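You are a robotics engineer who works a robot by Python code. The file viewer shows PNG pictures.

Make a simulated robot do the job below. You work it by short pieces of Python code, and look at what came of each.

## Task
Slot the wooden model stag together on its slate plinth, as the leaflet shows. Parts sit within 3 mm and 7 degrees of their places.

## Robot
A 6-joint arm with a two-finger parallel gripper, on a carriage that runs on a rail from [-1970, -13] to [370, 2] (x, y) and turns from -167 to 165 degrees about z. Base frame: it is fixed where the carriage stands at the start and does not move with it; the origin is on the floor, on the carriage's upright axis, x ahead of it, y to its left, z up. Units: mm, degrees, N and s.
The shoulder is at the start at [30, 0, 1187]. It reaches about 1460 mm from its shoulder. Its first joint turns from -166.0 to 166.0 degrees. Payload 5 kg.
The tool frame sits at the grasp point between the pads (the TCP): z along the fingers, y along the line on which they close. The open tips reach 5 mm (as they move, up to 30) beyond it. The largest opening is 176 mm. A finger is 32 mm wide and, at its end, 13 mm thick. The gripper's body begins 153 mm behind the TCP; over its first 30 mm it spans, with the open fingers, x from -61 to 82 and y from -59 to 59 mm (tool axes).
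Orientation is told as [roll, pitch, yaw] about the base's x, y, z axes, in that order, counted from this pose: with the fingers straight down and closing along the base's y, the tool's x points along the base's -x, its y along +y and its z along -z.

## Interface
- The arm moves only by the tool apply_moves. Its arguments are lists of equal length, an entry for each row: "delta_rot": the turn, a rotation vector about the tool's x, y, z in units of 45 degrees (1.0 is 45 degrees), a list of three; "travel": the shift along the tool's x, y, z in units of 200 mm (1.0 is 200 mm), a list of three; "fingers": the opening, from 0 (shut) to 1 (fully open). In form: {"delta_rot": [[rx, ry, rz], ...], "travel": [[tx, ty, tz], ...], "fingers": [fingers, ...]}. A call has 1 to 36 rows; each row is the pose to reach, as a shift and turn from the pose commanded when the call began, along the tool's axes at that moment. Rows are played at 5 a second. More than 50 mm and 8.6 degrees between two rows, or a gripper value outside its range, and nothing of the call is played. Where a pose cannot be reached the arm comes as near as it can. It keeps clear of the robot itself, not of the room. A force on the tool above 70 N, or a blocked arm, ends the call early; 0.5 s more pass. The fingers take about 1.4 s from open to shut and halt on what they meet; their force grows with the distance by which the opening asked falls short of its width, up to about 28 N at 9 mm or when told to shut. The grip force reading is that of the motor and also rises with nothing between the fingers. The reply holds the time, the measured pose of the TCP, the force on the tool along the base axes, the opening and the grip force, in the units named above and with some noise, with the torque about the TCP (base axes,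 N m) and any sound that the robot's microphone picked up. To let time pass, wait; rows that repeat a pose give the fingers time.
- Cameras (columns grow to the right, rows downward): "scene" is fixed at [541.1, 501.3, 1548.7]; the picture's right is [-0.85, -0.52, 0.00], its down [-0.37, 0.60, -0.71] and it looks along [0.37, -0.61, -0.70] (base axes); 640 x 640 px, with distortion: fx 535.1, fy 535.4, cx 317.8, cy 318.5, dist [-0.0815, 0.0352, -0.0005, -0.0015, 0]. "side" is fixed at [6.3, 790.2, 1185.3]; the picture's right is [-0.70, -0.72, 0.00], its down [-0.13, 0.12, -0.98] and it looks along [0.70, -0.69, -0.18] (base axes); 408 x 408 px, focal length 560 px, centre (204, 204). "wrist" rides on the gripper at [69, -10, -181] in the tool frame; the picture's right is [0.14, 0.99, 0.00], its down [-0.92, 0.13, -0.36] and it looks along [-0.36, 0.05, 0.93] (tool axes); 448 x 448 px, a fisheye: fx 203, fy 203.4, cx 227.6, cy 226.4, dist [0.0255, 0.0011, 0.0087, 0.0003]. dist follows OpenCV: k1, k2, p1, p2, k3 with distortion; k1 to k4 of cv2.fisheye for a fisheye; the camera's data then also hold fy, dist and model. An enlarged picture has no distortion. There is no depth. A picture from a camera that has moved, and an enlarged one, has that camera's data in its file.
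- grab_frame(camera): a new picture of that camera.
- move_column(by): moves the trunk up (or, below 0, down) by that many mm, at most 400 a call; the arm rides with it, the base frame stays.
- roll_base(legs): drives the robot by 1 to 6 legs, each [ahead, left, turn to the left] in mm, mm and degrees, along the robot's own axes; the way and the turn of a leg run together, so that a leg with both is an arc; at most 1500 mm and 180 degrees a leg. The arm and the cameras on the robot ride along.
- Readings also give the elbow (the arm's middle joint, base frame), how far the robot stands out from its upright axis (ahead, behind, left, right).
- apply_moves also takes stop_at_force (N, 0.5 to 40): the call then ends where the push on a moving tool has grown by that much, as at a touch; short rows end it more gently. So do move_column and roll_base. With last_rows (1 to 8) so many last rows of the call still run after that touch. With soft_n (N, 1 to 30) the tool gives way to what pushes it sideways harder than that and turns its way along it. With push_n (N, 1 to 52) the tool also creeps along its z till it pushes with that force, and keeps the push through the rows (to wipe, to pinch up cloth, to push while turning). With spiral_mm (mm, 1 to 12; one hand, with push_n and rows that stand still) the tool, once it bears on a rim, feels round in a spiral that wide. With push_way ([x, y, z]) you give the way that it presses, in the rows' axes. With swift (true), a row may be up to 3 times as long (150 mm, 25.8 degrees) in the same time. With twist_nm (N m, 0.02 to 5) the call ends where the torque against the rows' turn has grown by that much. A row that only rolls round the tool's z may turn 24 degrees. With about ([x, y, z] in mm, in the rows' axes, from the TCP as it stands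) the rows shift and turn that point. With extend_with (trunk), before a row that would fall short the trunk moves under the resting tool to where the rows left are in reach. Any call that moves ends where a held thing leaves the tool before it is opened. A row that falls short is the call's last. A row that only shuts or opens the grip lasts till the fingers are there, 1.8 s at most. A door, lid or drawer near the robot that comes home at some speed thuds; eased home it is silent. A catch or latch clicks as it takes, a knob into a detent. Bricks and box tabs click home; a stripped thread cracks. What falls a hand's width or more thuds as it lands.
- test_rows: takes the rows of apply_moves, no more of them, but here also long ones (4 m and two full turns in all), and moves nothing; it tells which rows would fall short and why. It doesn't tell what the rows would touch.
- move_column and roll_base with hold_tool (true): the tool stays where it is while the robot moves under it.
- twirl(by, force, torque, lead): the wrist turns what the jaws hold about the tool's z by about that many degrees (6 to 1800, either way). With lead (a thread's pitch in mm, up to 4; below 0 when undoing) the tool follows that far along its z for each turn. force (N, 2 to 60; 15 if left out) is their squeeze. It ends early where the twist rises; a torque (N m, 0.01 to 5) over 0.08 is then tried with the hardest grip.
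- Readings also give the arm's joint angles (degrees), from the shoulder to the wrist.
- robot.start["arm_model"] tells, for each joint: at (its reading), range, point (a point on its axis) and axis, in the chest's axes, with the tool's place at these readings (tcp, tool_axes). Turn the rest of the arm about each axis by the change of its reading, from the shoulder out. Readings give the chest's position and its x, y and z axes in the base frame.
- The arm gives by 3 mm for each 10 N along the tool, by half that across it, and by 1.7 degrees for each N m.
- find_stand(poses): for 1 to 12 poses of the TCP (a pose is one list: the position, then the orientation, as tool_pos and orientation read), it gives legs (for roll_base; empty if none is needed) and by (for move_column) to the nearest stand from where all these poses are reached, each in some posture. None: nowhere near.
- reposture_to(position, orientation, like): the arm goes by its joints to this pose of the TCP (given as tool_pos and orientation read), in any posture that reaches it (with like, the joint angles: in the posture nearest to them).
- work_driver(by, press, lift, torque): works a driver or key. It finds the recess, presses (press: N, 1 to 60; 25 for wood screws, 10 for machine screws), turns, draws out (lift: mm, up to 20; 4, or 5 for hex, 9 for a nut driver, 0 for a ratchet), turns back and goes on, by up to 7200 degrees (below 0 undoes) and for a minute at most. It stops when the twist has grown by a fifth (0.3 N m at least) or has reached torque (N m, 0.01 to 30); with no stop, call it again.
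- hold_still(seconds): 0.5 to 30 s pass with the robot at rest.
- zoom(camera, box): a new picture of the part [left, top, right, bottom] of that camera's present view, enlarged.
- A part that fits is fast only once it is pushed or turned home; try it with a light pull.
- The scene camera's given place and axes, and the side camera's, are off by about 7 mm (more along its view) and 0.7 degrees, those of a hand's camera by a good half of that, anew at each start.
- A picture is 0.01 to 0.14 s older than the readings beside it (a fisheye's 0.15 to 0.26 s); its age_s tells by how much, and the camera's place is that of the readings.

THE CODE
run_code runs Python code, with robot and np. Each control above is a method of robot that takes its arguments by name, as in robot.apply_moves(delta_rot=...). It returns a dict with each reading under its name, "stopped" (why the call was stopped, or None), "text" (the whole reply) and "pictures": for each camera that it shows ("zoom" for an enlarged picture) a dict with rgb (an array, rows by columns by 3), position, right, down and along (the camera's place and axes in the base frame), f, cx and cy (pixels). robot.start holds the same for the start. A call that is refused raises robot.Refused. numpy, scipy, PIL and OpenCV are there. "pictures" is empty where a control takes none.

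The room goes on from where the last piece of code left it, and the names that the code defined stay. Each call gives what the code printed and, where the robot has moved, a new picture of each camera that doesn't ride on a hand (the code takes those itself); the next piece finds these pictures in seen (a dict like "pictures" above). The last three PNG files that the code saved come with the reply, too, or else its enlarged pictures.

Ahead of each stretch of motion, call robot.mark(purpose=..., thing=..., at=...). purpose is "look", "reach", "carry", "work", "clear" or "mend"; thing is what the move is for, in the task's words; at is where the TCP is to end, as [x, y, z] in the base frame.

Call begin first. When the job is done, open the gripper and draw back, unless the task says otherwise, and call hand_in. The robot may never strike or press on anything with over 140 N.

Request:
begin()

```text
The code runs in /workdir/runs/start0.
t: 0.0
tool_pos: [646.2, -301.0, 1088.0]
orientation: [0.0, 0.0, 0.0]
wrist_force: [0.6, -0.1, 0.9]
moment: [0.02, -0.03, 0.0]
gripper_width: 176.0
grasp_force: 0.0
joint angles: [26.1, 27.5, 0.0, 110.8, 0.0, 41.7, -26.1]
elbow: [333.3, -152.9, 1742.3]
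trunk travel left (down, up): [-154.0, 196.0]
robot x, y, heading: [1.9, -4.0, 0.1]
stands out: [718.0, 2201.0, 353.0, 422.0]
chest position: [-0.2, -1.4, 1187.0]
chest axes: [[1.0, 0.0, 0.0], [0.0, 1.0, 0.0], [0.0, 0.0, 1.0]]
at 0 s; pictures: scene, side
```

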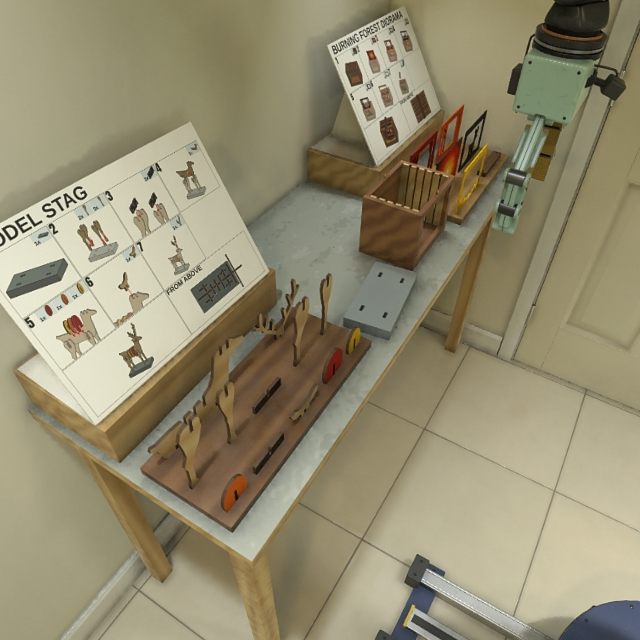

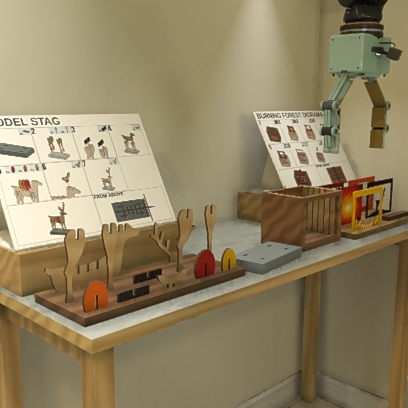

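```python
from PIL import Image
import cv2
def save(p,name):
    Image.fromarray(p['rgb']).save(name)
print(robot.start.keys())
print(robot.start['arm_model'])
for k,v in robot.start['pictures'].items():
    print(k,{a:b for a,b in v.items() if a!='rgb'})
r=robot.zoom(camera='scene',box=[0,120,300,420]); z=r['pictures']['zoom']; print({a:b for a,b in z.items() if a!='rgb'}, z['rgb'].shape); save(z,'leaf.png')
r=robot.zoom(camera='side',box=[0,100,180,280]); z=r['pictures']['zoom']; save(z,'leaf2.png');print(z['rgb'].shape)
```

```text
dict_keys(['stopped', 'text', 't', 'tool_pos', 'orientation', 'wrist_force', 'moment', 'gripper_width', 'grasp_force', 'joint angles', 'elbow', 'trunk travel left (down, up)', 'robot x, y, heading', 'stands out', 'chest position', 'chest axes', 'pictures', 'arm_model'])
{'at': [26.06, 27.55, 0.0, 110.76, -0.01, 41.69, -26.06], 'range': [[-164.0, 164.0], [-84.0, 118.0], [0.0, 0.0], [2.0, 147.0], [-164.0, 164.0], [-115.0, 115.0], [-172.0, 172.0]], 'point': [[30.0, 0.0, -178.0], [30.0, 0.0, 0.0], [111.0, -39.6, 172.8], [335.7, -149.5, 555.1], [455.9, -208.2, 472.7], [647.0, -301.7, 233.8], [647.0, -301.7, 163.8]], 'axis': [[0.0, 0.0, -1.0], [0.4393, 0.8983, 0.0], [0.0, 0.0, 0.0], [0.4393, 0.8983, 0.0], [0.5975, -0.2922, -0.7468], [0.4392, 0.8984, -0.0001], [0.0, 0.0, -1.0]], 'slides': [False, False, False, False, False, False, False], 'tcp': [647.0, -301.7, -99.2], 'tool_axes': [[-1.0, -0.0001, 0.0], [-0.0001, 1.0, 0.0], [0.0, 0.0, -1.0]]}
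scene {'position': array([ 541.1,  501.3, 1548.7]), 'right': array([-0.8529, -0.5221,  0.    ]), 'down': array([-0.3663,  0.5985, -0.7125]), 'along': array([ 0.372 , -0.6077, -0.7017]), 'f': 535.1, 'cx': 317.8, 'cy': 318.5, 'fy': 535.4, 'dist': array([-0.0815,  0.0352, -0.0005, -0.0015,  0.    ]), 'model': 'radial', 'age_s': 0.066}
wrist {'position': array([ 577. , -312. , 1268.4]), 'right': array([-0.1387,  0.9903, -0.001 ]), 'down': array([0.9232, 0.1297, 0.3618]), 'along': array([ 0.3584,  0.0493, -0.9323]), 'f': 203.0, 'cx': 227.6, 'cy': 226.4, 'fy': 203.4, 'dist': array([0.0255, 0.0011, 0.0087, 0.0003]), 'model': 'fisheye', 'age_s': 0.215}
side {'position': array([   6.3,  790.2, 1185.3]), 'right': array([-0.6986, -0.7155,  0.    ]), 'down': array([-0.1265,  0.1235, -0.9842]), 'along': array([ 0.7042, -0.6876, -0.1768]), 'f': 560.5, 'cx': 204.0, 'cy': 204.0, 'age_s': 0.09}
{'position': array([ 541.1,  501.3, 1548.7]), 'right': array([-0.8529, -0.5221,  0.    ]), 'down': array([-0.3663,  0.5985, -0.7125]), 'along': array([ 0.372 , -0.6077, -0.7017]), 'f': 1106.2, 'cx': 676.6, 'cy': 423.5, 'age_s': 0.066} (640, 640, 3)
(408, 408, 3)
at 0 s; pictures: leaf.png, leaf2.png
```

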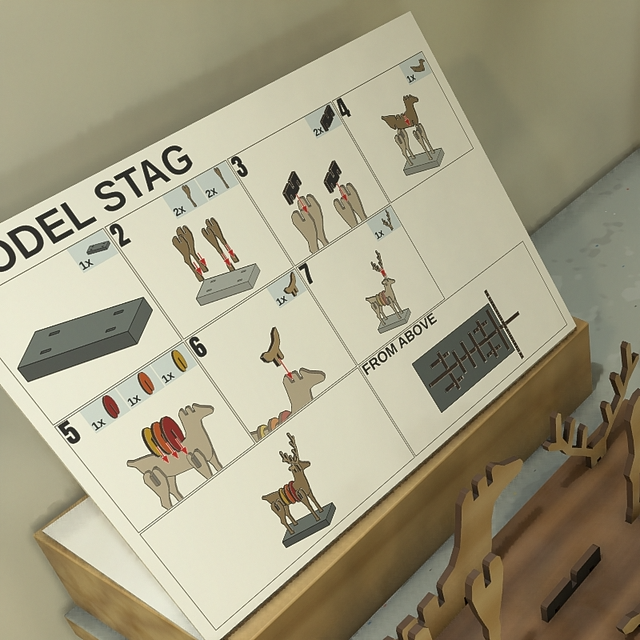

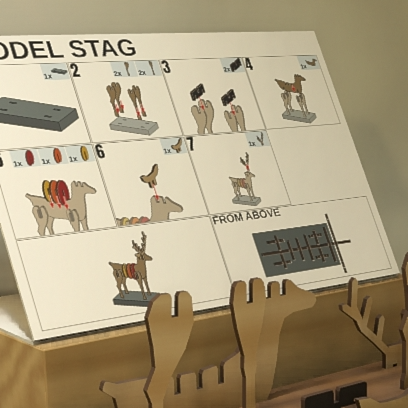

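```python
def zm(cam,box,name=None,scale=None):
    r=robot.zoom(camera=cam,box=[int(b) for b in box]); z=r['pictures']['zoom']
    if name:
        im=Image.fromarray(z['rgb'])
        if scale: im=im.resize((int(im.width*scale),int(im.height*scale)),Image.LANCZOS)
        im.save(name)
    return z
zm('scene',[40,180,140,280],'a.png',1.5)
zm('scene',[100,160,200,260],'b.png',1.5)
zm('scene',[140,125,240,225],'c.png',1.5)
```

```text
at 0 s; pictures: a.png, b.png, c.png
```

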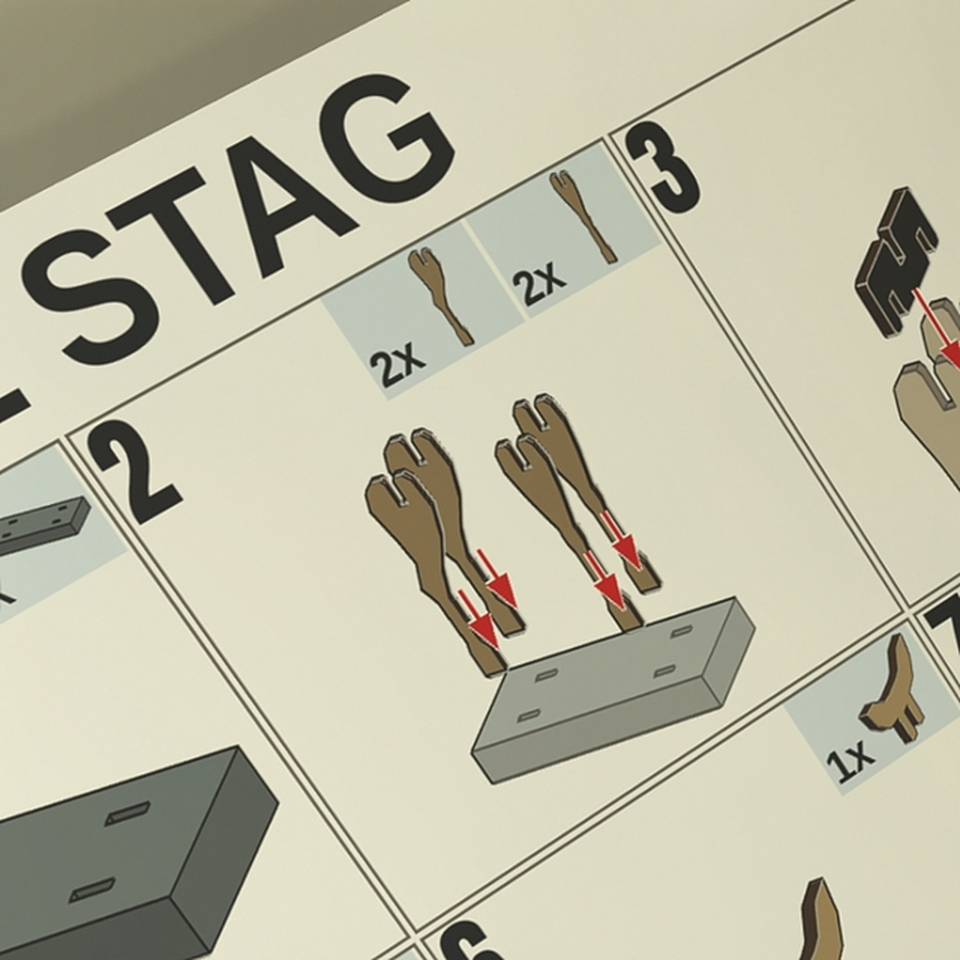

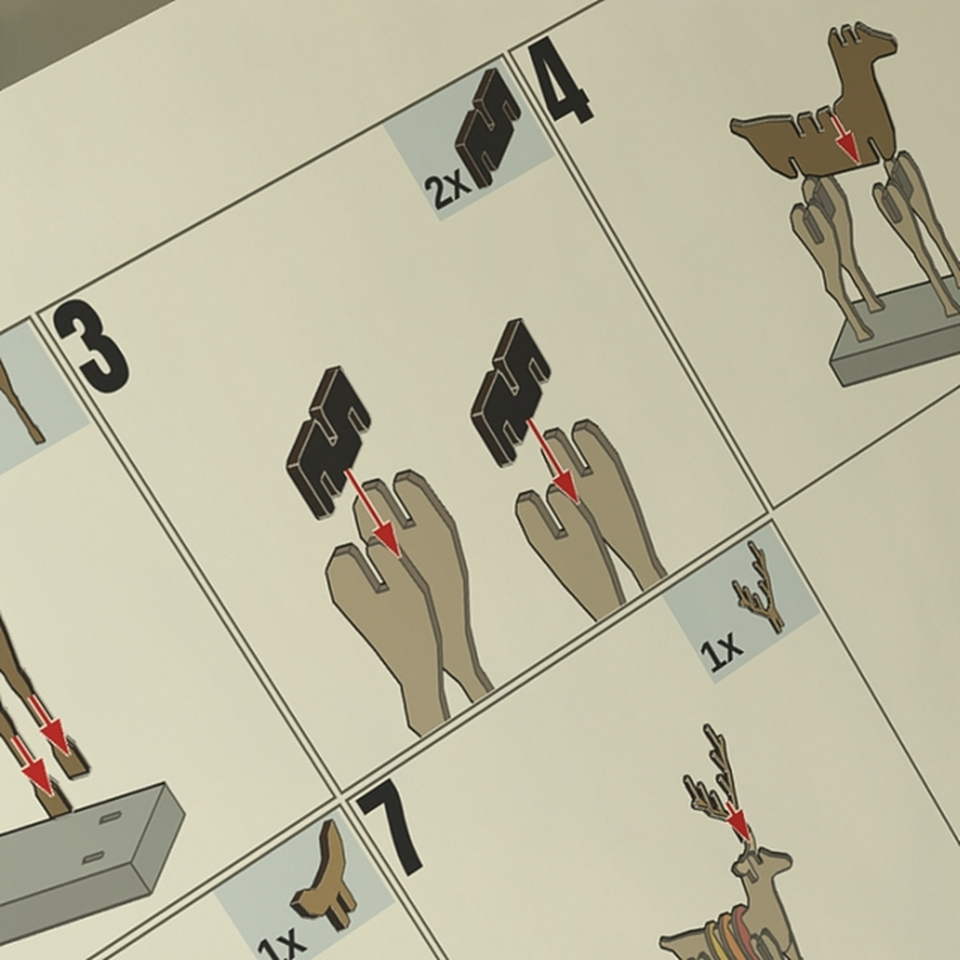

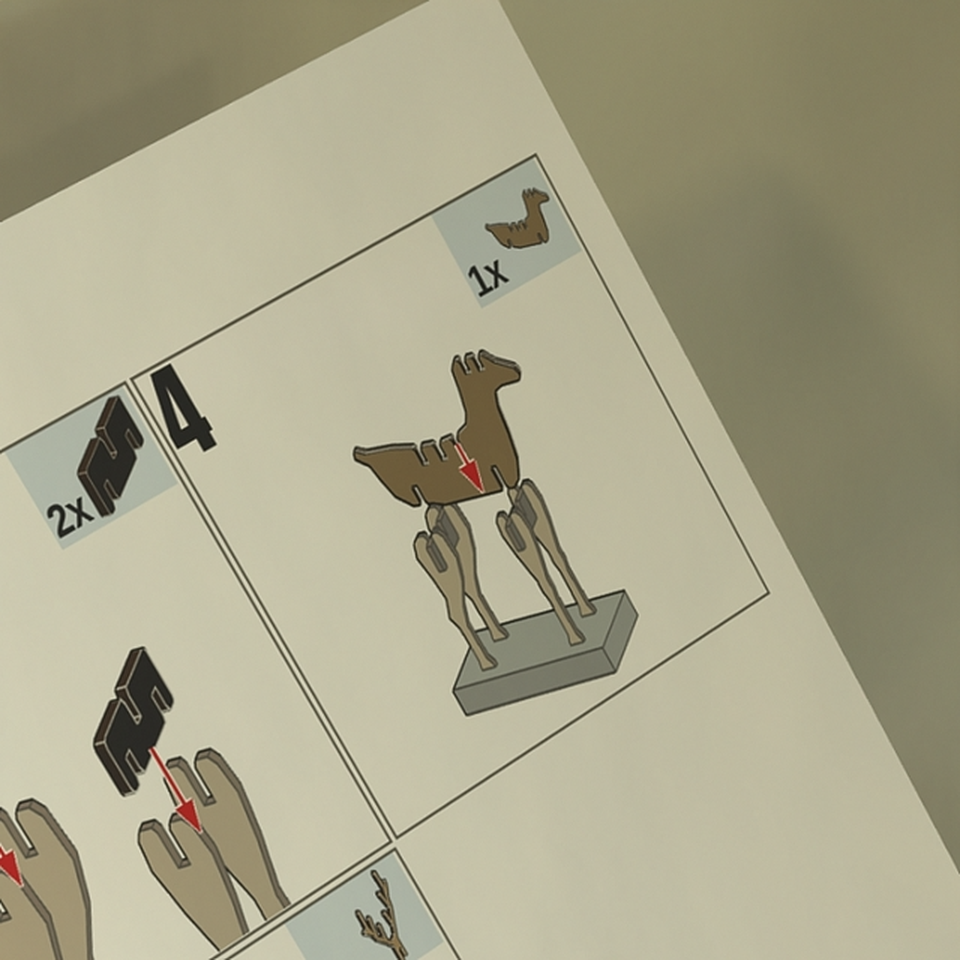

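```python
zm('scene',[20,275,120,375],'a.png',1.5)
zm('scene',[85,240,185,340],'b.png',1.5)
zm('scene',[140,200,240,300],'c.png',1.5)
```

```text
at 0 s; pictures: a.png, b.png, c.png
```

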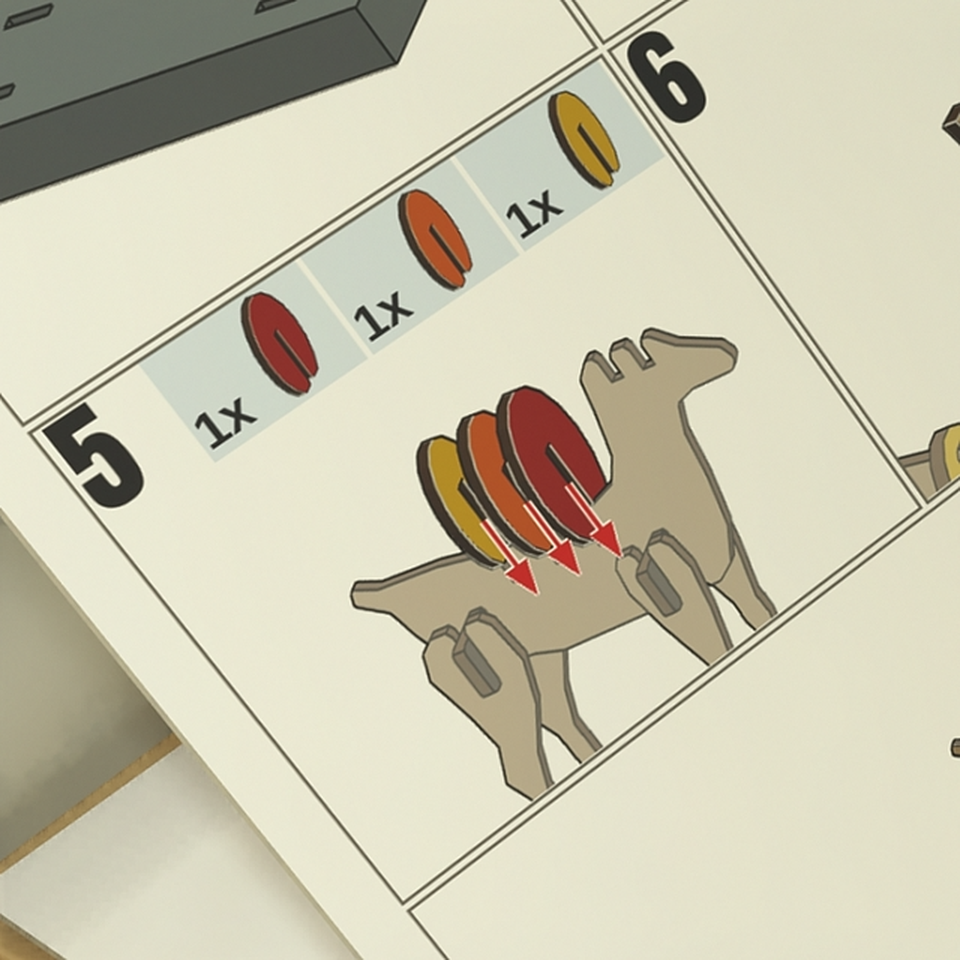

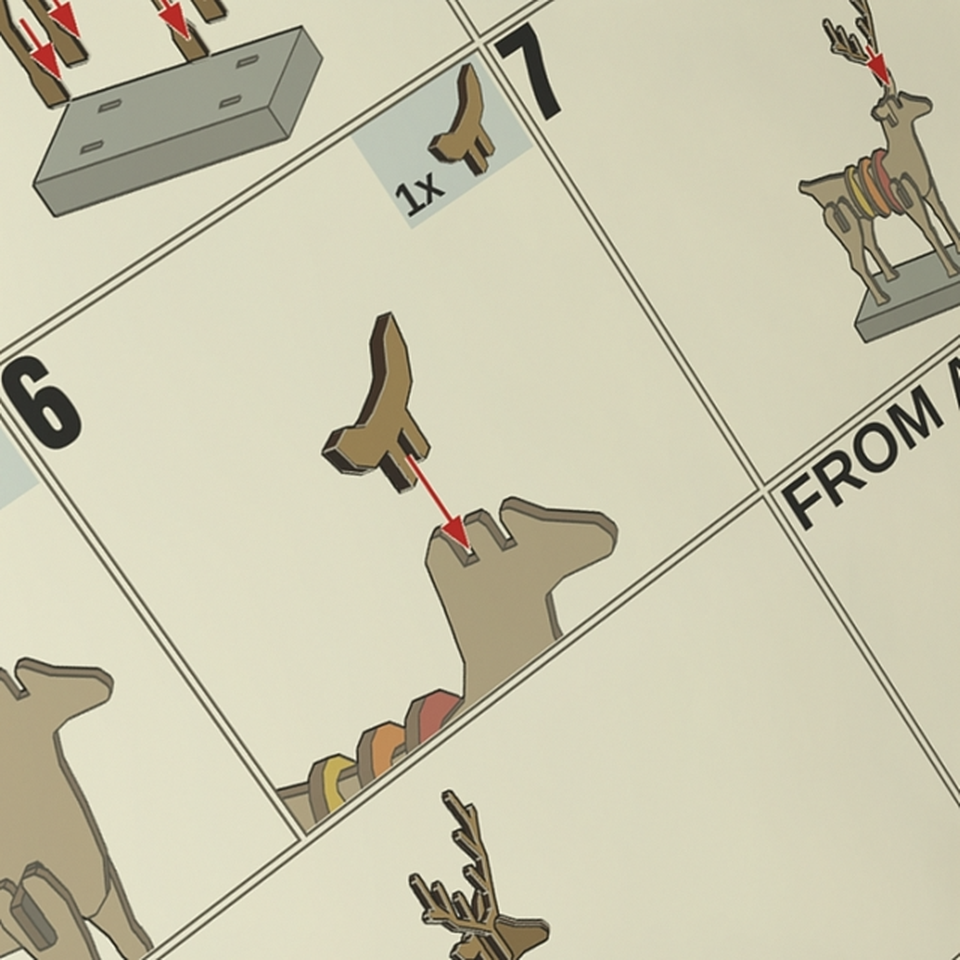

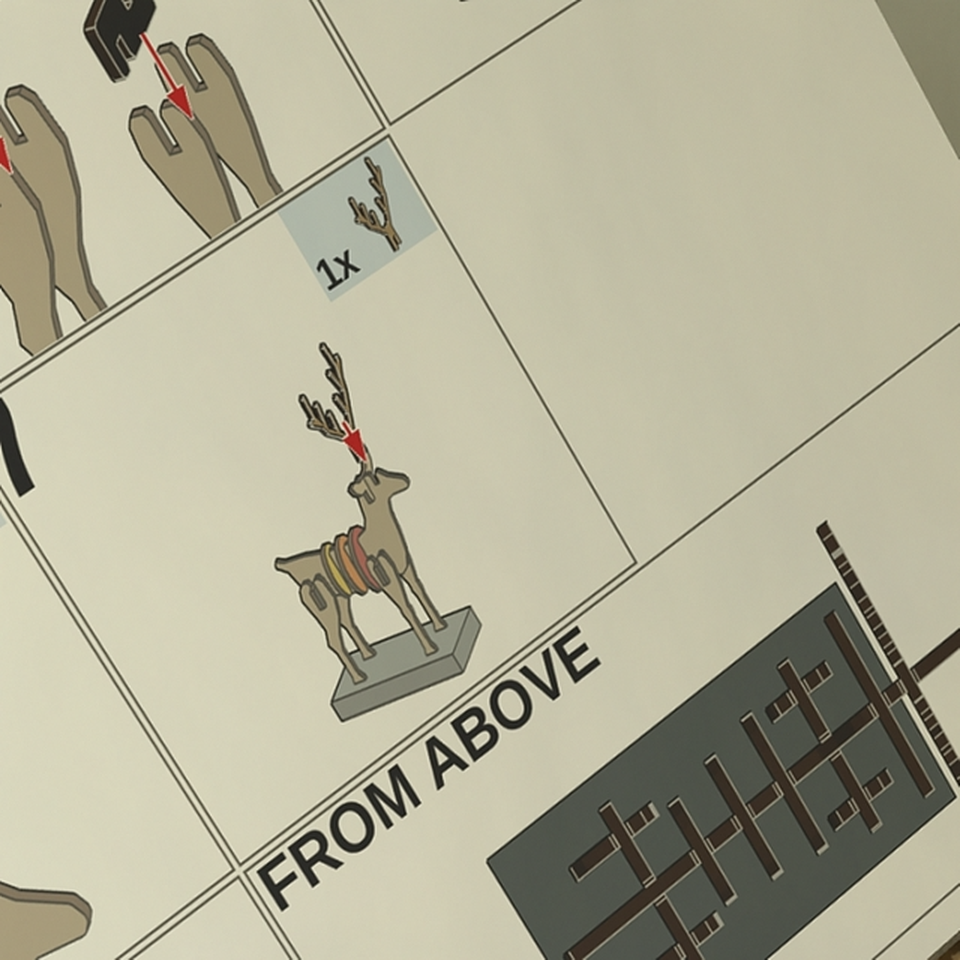

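```python
zm('scene',[95,305,180,390],'a.png',1.5)
zm('scene',[175,240,260,325],'b.png',1.5)
zm('side',[95,175,165,245],'c.png',2.3)
```

```text
at 0 s; pictures: a.png, b.png, c.png
```

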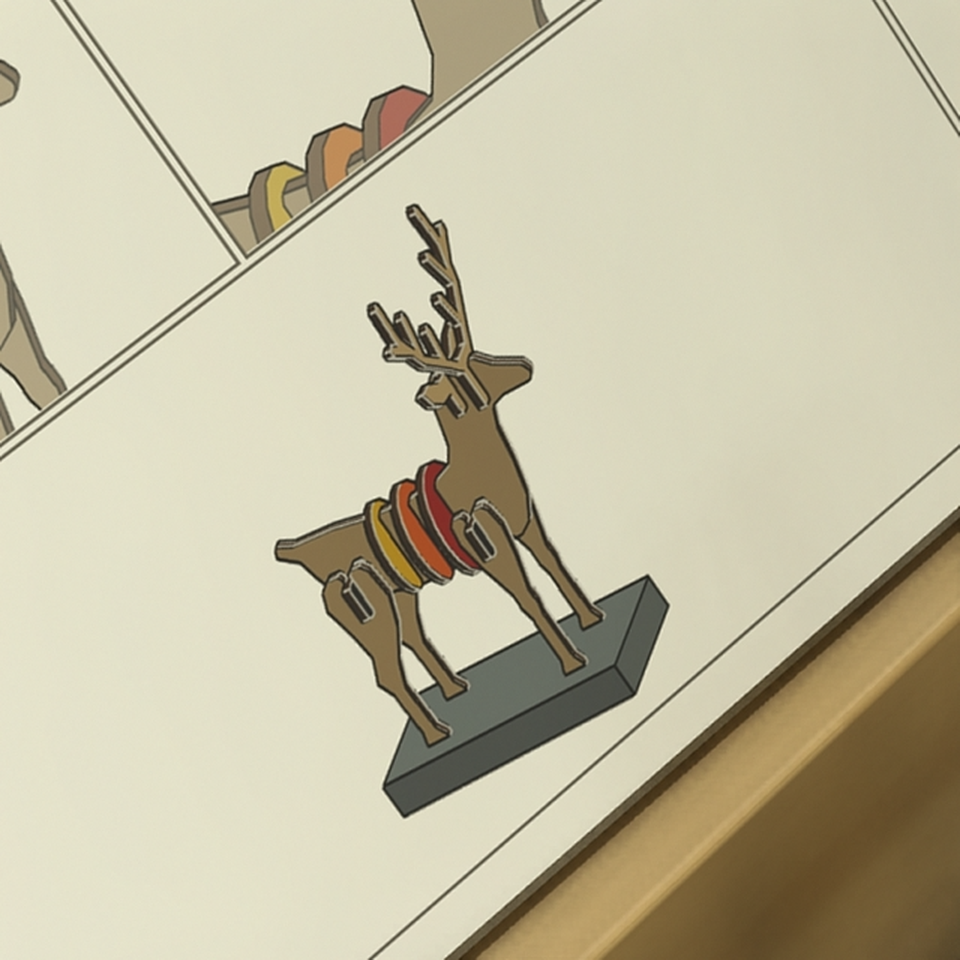

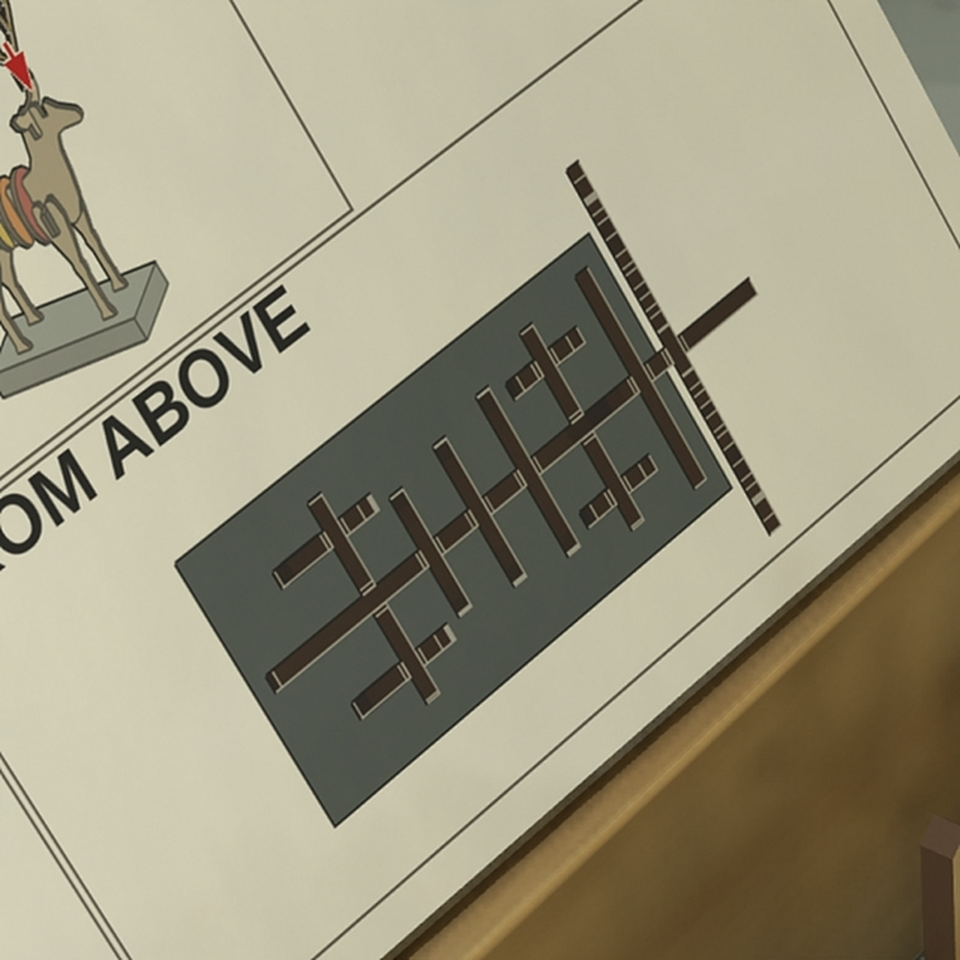

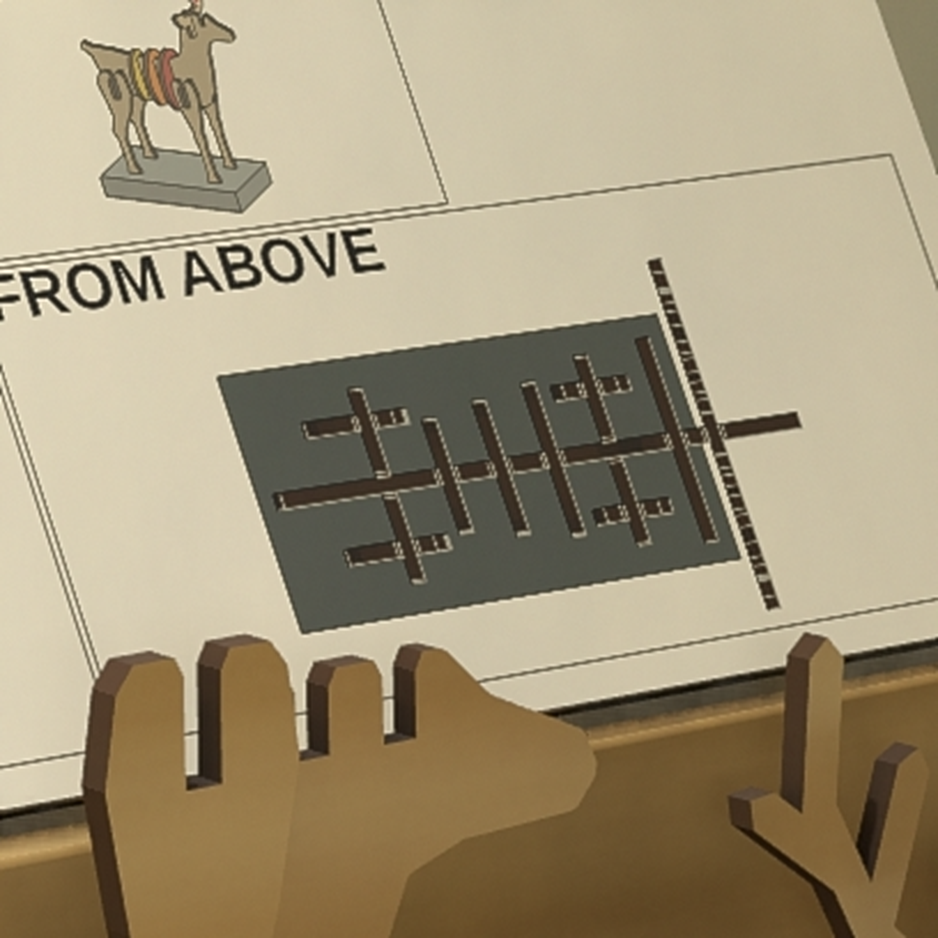

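```python
zm('scene',[130,260,410,540],'a.png',1.8)
zm('side',[25,160,205,340],'b.png',2.5)
zm('side',[140,170,310,340],'c.png',2.5)
```

```text
at 0 s; pictures: a.png, b.png, c.png
```

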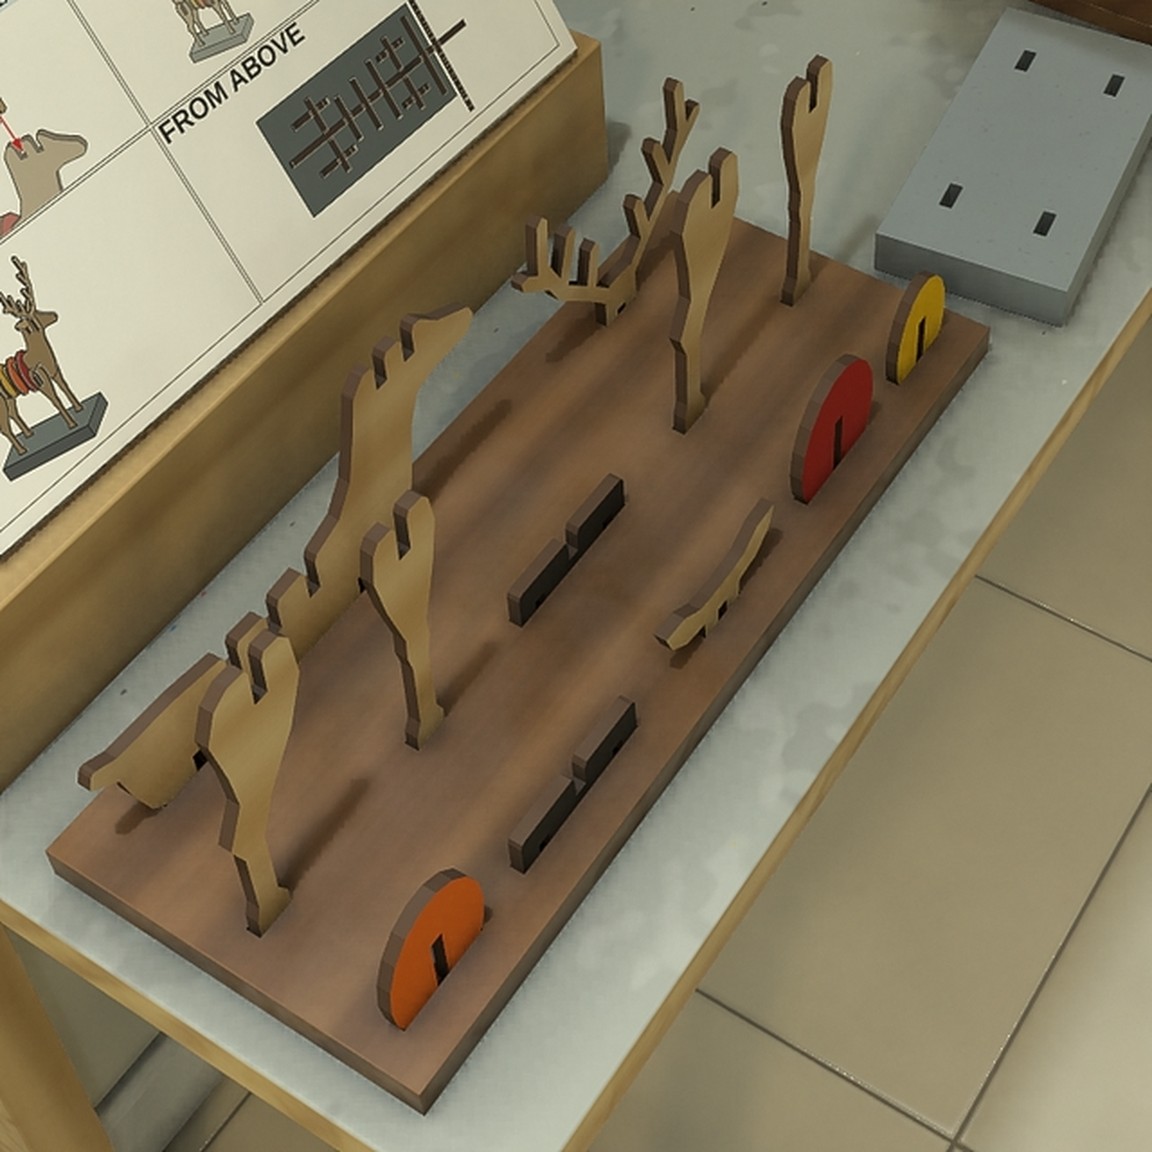

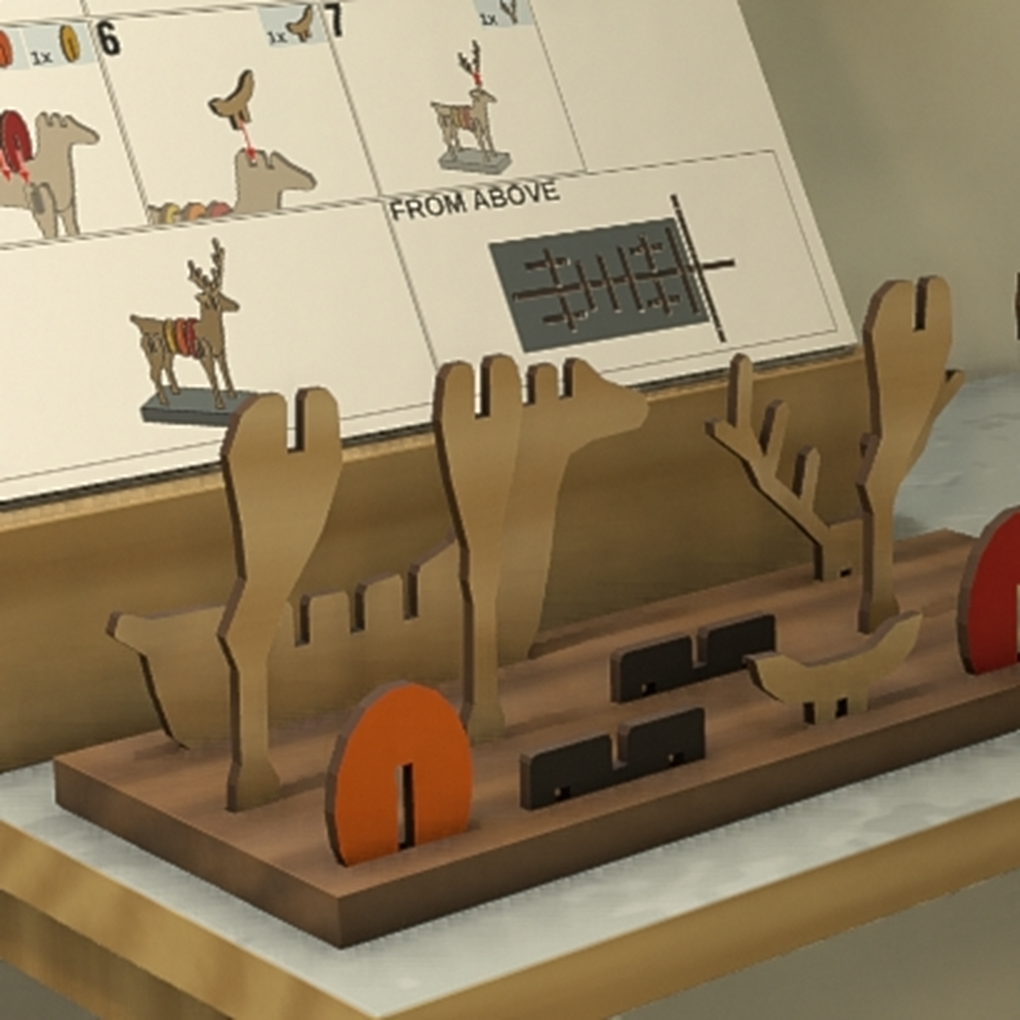

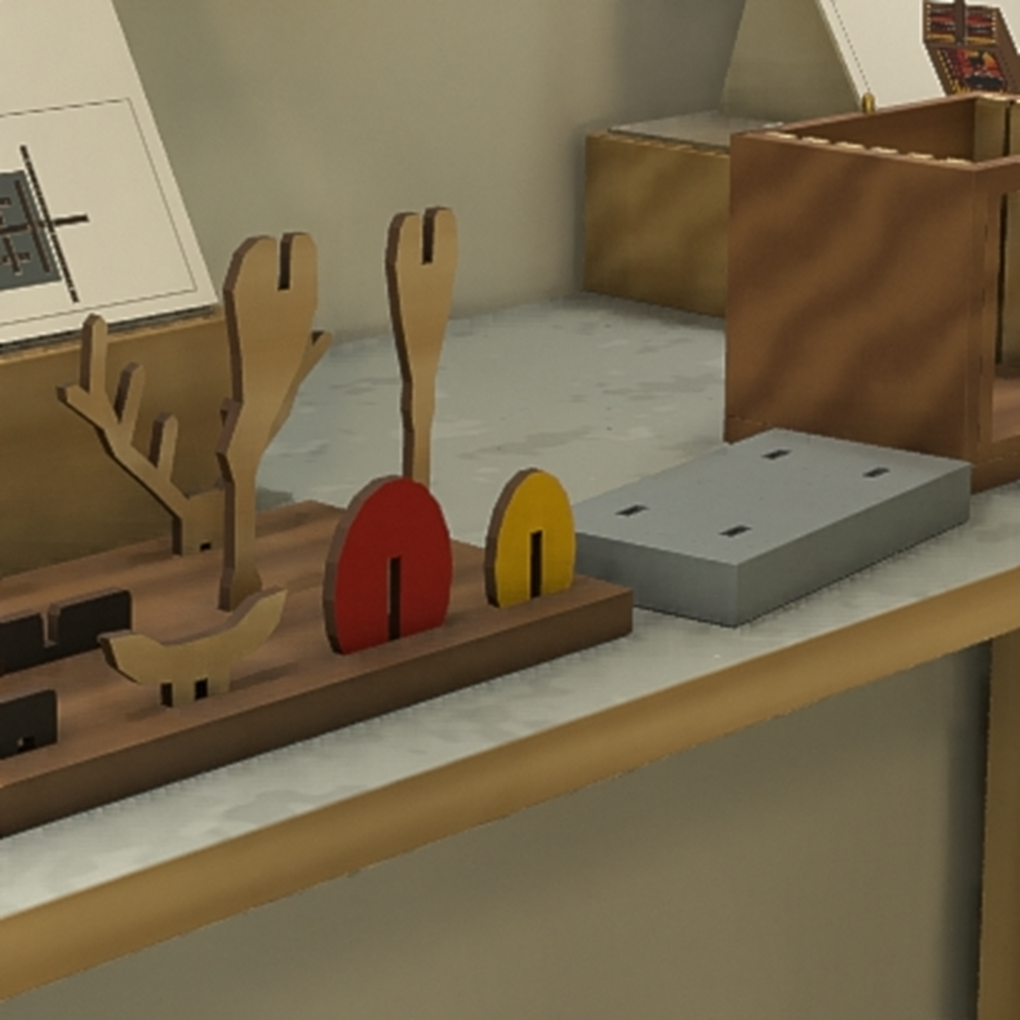

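```python
zm('scene',[325,245,432,352],'a.png',1.5)
zm('side',[232,222,304,294],'b.png',2.3)
w=robot.grab_frame(camera='wrist')['pictures']['wrist']
Image.fromarray(w['rgb']).resize((896,896),Image.LANCZOS).save('c.png')
```

```text
at 0 s; pictures: a.png, b.png, c.png
```

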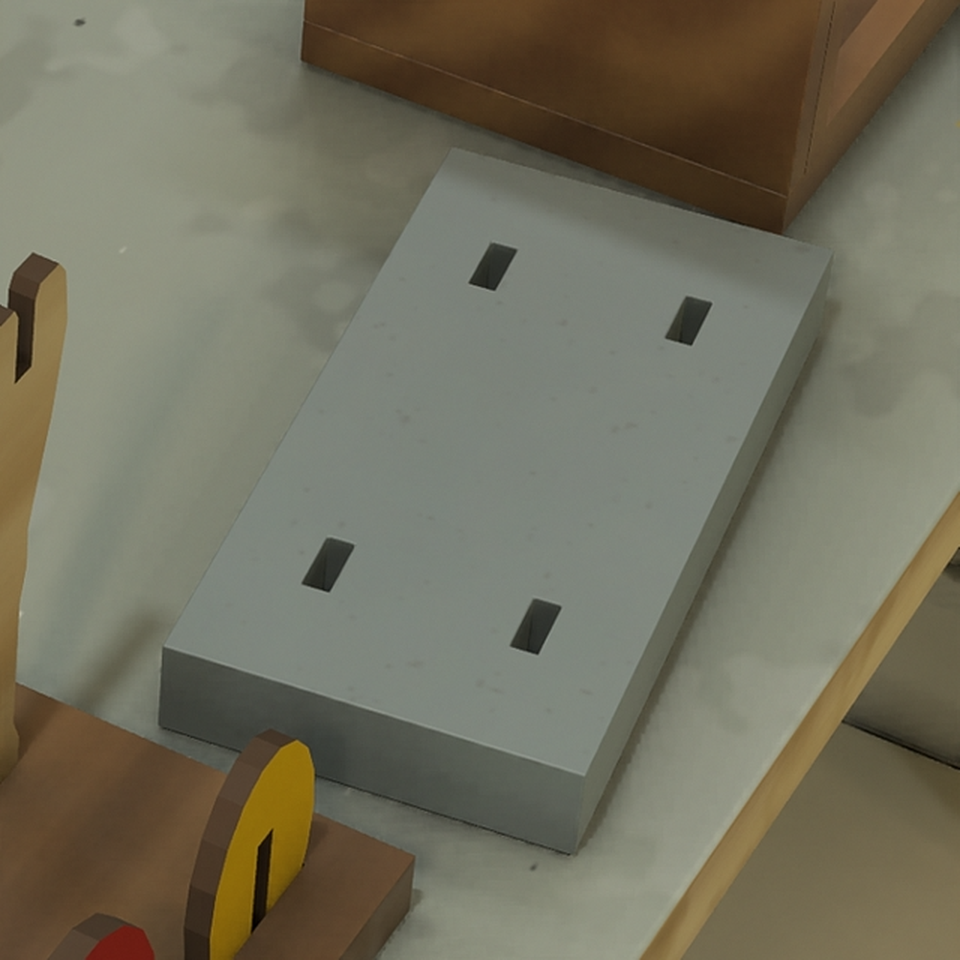

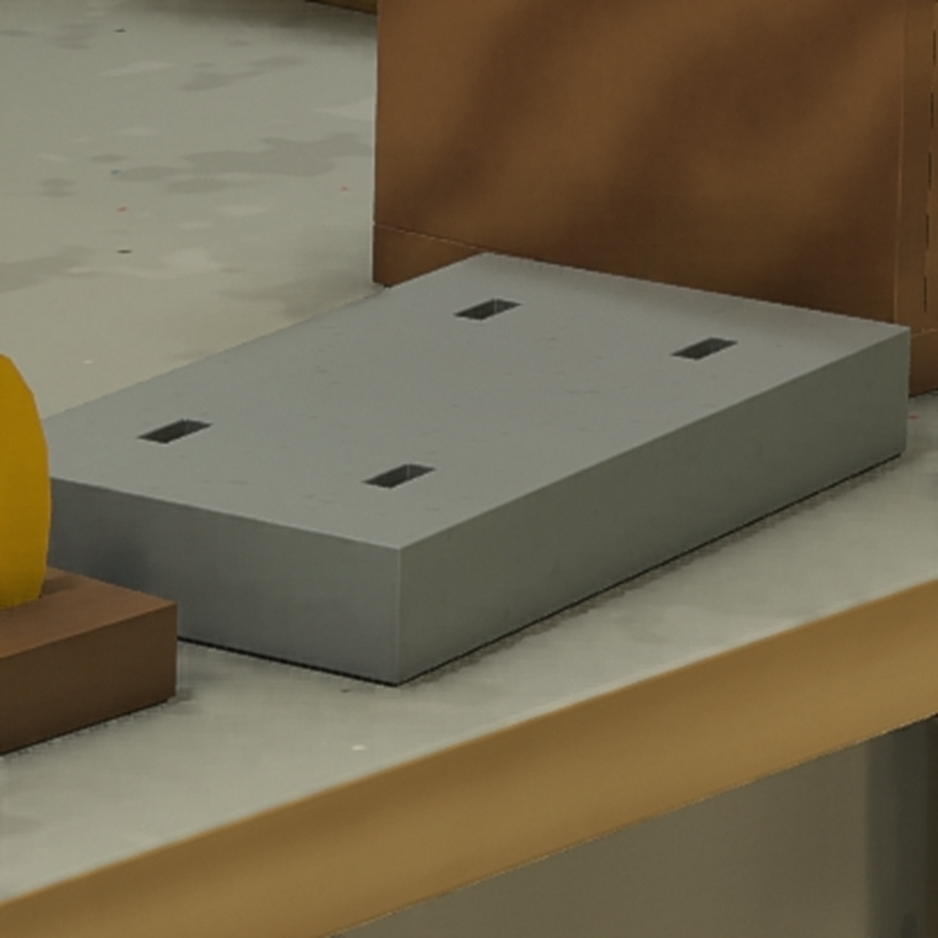

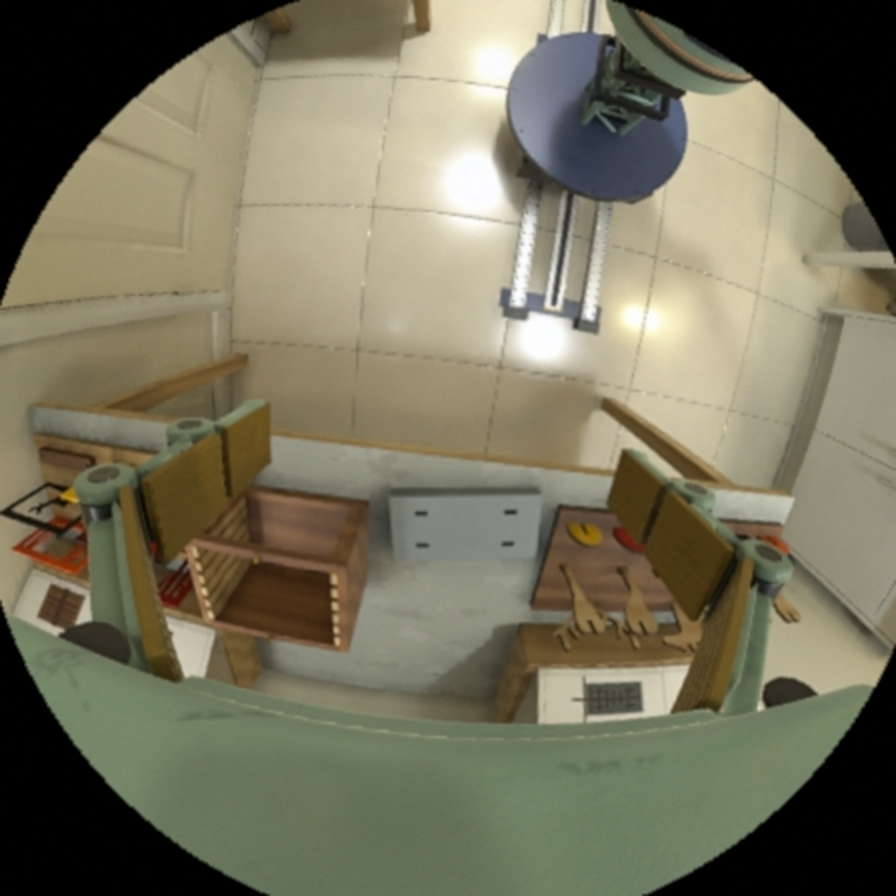

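```python
from scipy.spatial.transform import Rotation as Rot
from scipy.optimize import least_squares
import pickle
R0=np.array([[-1,0,0],[0,1,0],[0,0,-1.]])
def ori2R(o): return Rot.from_euler('xyz',o,degrees=True).as_matrix()@R0
def R2ori(R): return Rot.from_matrix(R@R0.T).as_euler('xyz',degrees=True)
def camR(p): return np.array([p['right'],p['down'],p['along']]).T
def ray(p,u,v):
    if p.get('model')=='fisheye':
        K=np.array([[p['f'],0,p['cx']],[0,p['fy'],p['cy']],[0,0,1]])
        x,y=cv2.fisheye.undistortPoints(np.array([[[u,v]]],float),K,np.array(p['dist']))[0,0]
    elif p.get('model')=='radial':
        K=np.array([[p['f'],0,p['cx']],[0,p['fy'],p['cy']],[0,0,1]])
        x,y=cv2.undistortPoints(np.array([[[u,v]]],float),K,np.array(p['dist']))[0,0]
    else:
        x=(u-p['cx'])/p['f']; y=(v-p['cy'])/p.get('fy',p['f'])
    d=camR(p)@np.array([x,y,1.]); return np.array(p['position'],float),d/np.linalg.norm(d)
def tri(rays):
    A=np.zeros((3,3));b=np.zeros(3)
    for o,d in rays:
        M=np.eye(3)-np.outer(d,d);A+=M;b+=M@o
    X=np.linalg.solve(A,b)
    return X,[np.linalg.norm(np.cross(X-o,d)) for o,d in rays]
def onz(r,z):
    o,d=r; return o+d*(z-o[2])/d[2]
Z={}
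Z['w0p']=zm('wrist',[185,215,280,310],'a.png',2)
print({a:b for a,b in Z['w0p'].items() if a!='rgb'},Z['w0p']['rgb'].shape)
Z['w0r']=zm('wrist',[255,230,365,340],'b.png',2)
print({a:b for a,b in Z['w0r'].items() if a!='rgb'})
r=robot.grab_frame(camera='wrist'); print(r.keys(), r['text'])
```

```text
{'position': array([ 577. , -312. , 1268.4]), 'right': array([-0.1387,  0.9903, -0.001 ]), 'down': array([0.9232, 0.1297, 0.3618]), 'along': array([ 0.3584,  0.0493, -0.9323]), 'f': 889.8, 'cx': 199.9, 'cy': 51.9, 'age_s': 0.215} (448, 448, 3)
{'position': array([ 577. , -312. , 1268.4]), 'right': array([-0.1387,  0.9903, -0.001 ]), 'down': array([0.9232, 0.1297, 0.3618]), 'along': array([ 0.3584,  0.0493, -0.9323]), 'f': 592.0, 'cx': -80.4, 'cy': 0.5, 'age_s': 0.215}
dict_keys(['stopped', 'text', 'taken', 'pictures']) taken
at 0 s; pictures: a.png, b.png
```

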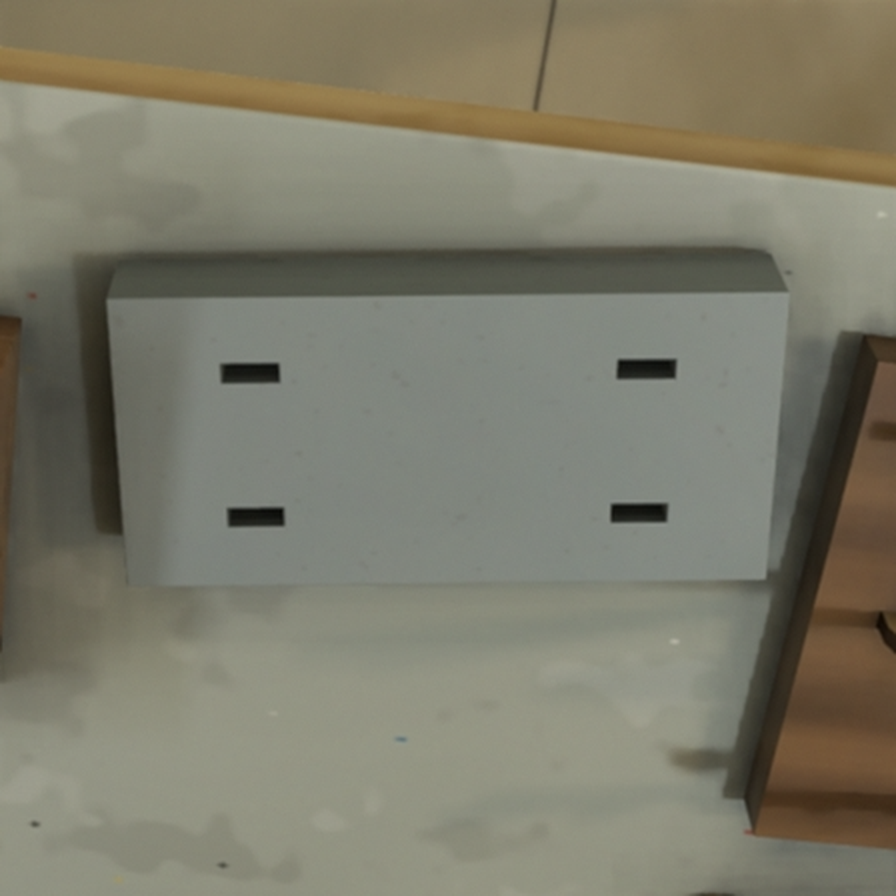

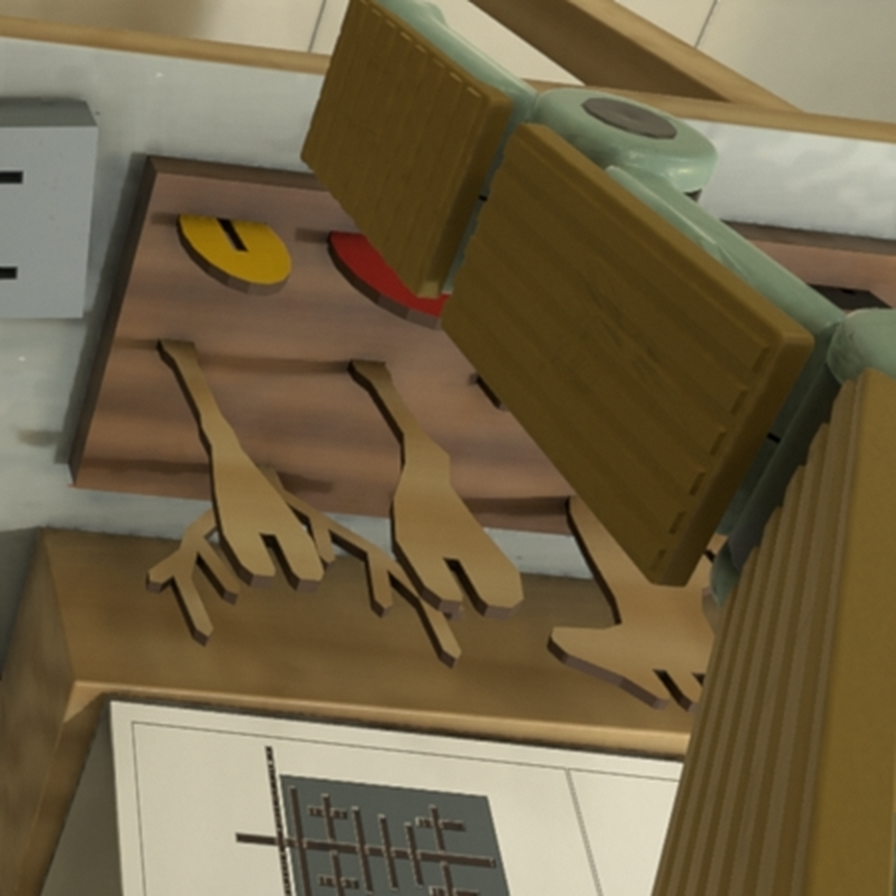

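```python
Z['s0p']=zm('scene',[325,245,432,352]); Z['d0p']=zm('side',[232,222,304,294])
def px(u,v,s): return ((u+.5)/s-.5,(v+.5)/s-.5)
obs={ 
 'hFar-y':[('s0p',493,266.5,1.5),('d0p',488,310,2.3),('w0p',255.5,516.5,2)],
 'hNear-y':[('s0p',689,320.5,1.5),('d0p',704,349,2.3),('w0p',250,372.5,2)],
 'hFar+y':[('s0p',328,564.5,1.5),('d0p',174,431,2.3),('w0p',639,512,2)],
 'hNear+y':[('s0p',536,626.5,1.5),('d0p',399,476,2.3),('w0p',646,368.5,2)],
 'cFar-y':[('s0p',451,148,1.5),('d0p',483,253,2.3),('w0p',127,585,2)],
 'cNear-y':[('s0p',833,251,1.5),('d0p',909,327,2.3),('w0p',107,298,2)],
 'cFar+y':[('s0p',163,646,1.5),('w0p',766,578,2)],
 'cNear+y':[('s0p',584,775,1.5),('d0p',400,549,2.3),('w0p',788,292,2)],
 'bNear+y':[('s0p',576,853,1.5),('d0p',398,684,2.3),('w0p',771,252,2)],
}
for k,o in obs.items():
    rs=[ray(Z[n],*px(u,v,s)) for n,u,v,s in o]
    X,e=tri(rs);print(k,X.round(1),np.round(e,1))
```

```text
hFar-y [ 885.7 -310.1  822.9] [2.9 5.4 3.1]
hNear-y [ 837.7 -316.9  822.8] [2.9 5.4 3.2]
hFar+y [ 869.5 -198.2  822.8] [1.9 5.2 3.5]
hNear+y [ 821.6 -205.2  822.5] [1.9 5.  3.4]
cFar-y [ 915.2 -345.5  822.8] [3.3 5.9 3.3]
cNear-y [ 819.7 -358.9  822.7] [3.2 5.7 3.6]
cFar+y [ 886.1 -158.1  820.7] [0.7 0.7]
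cNear+y [ 792.4 -170.2  822.1] [1.5 4.8 3.6]
bNear+y [ 792.  -170.4  797.7] [1.5 5.  3.7]
at 0 s; pictures: 022_zoom.png, 023_zoom.png
```

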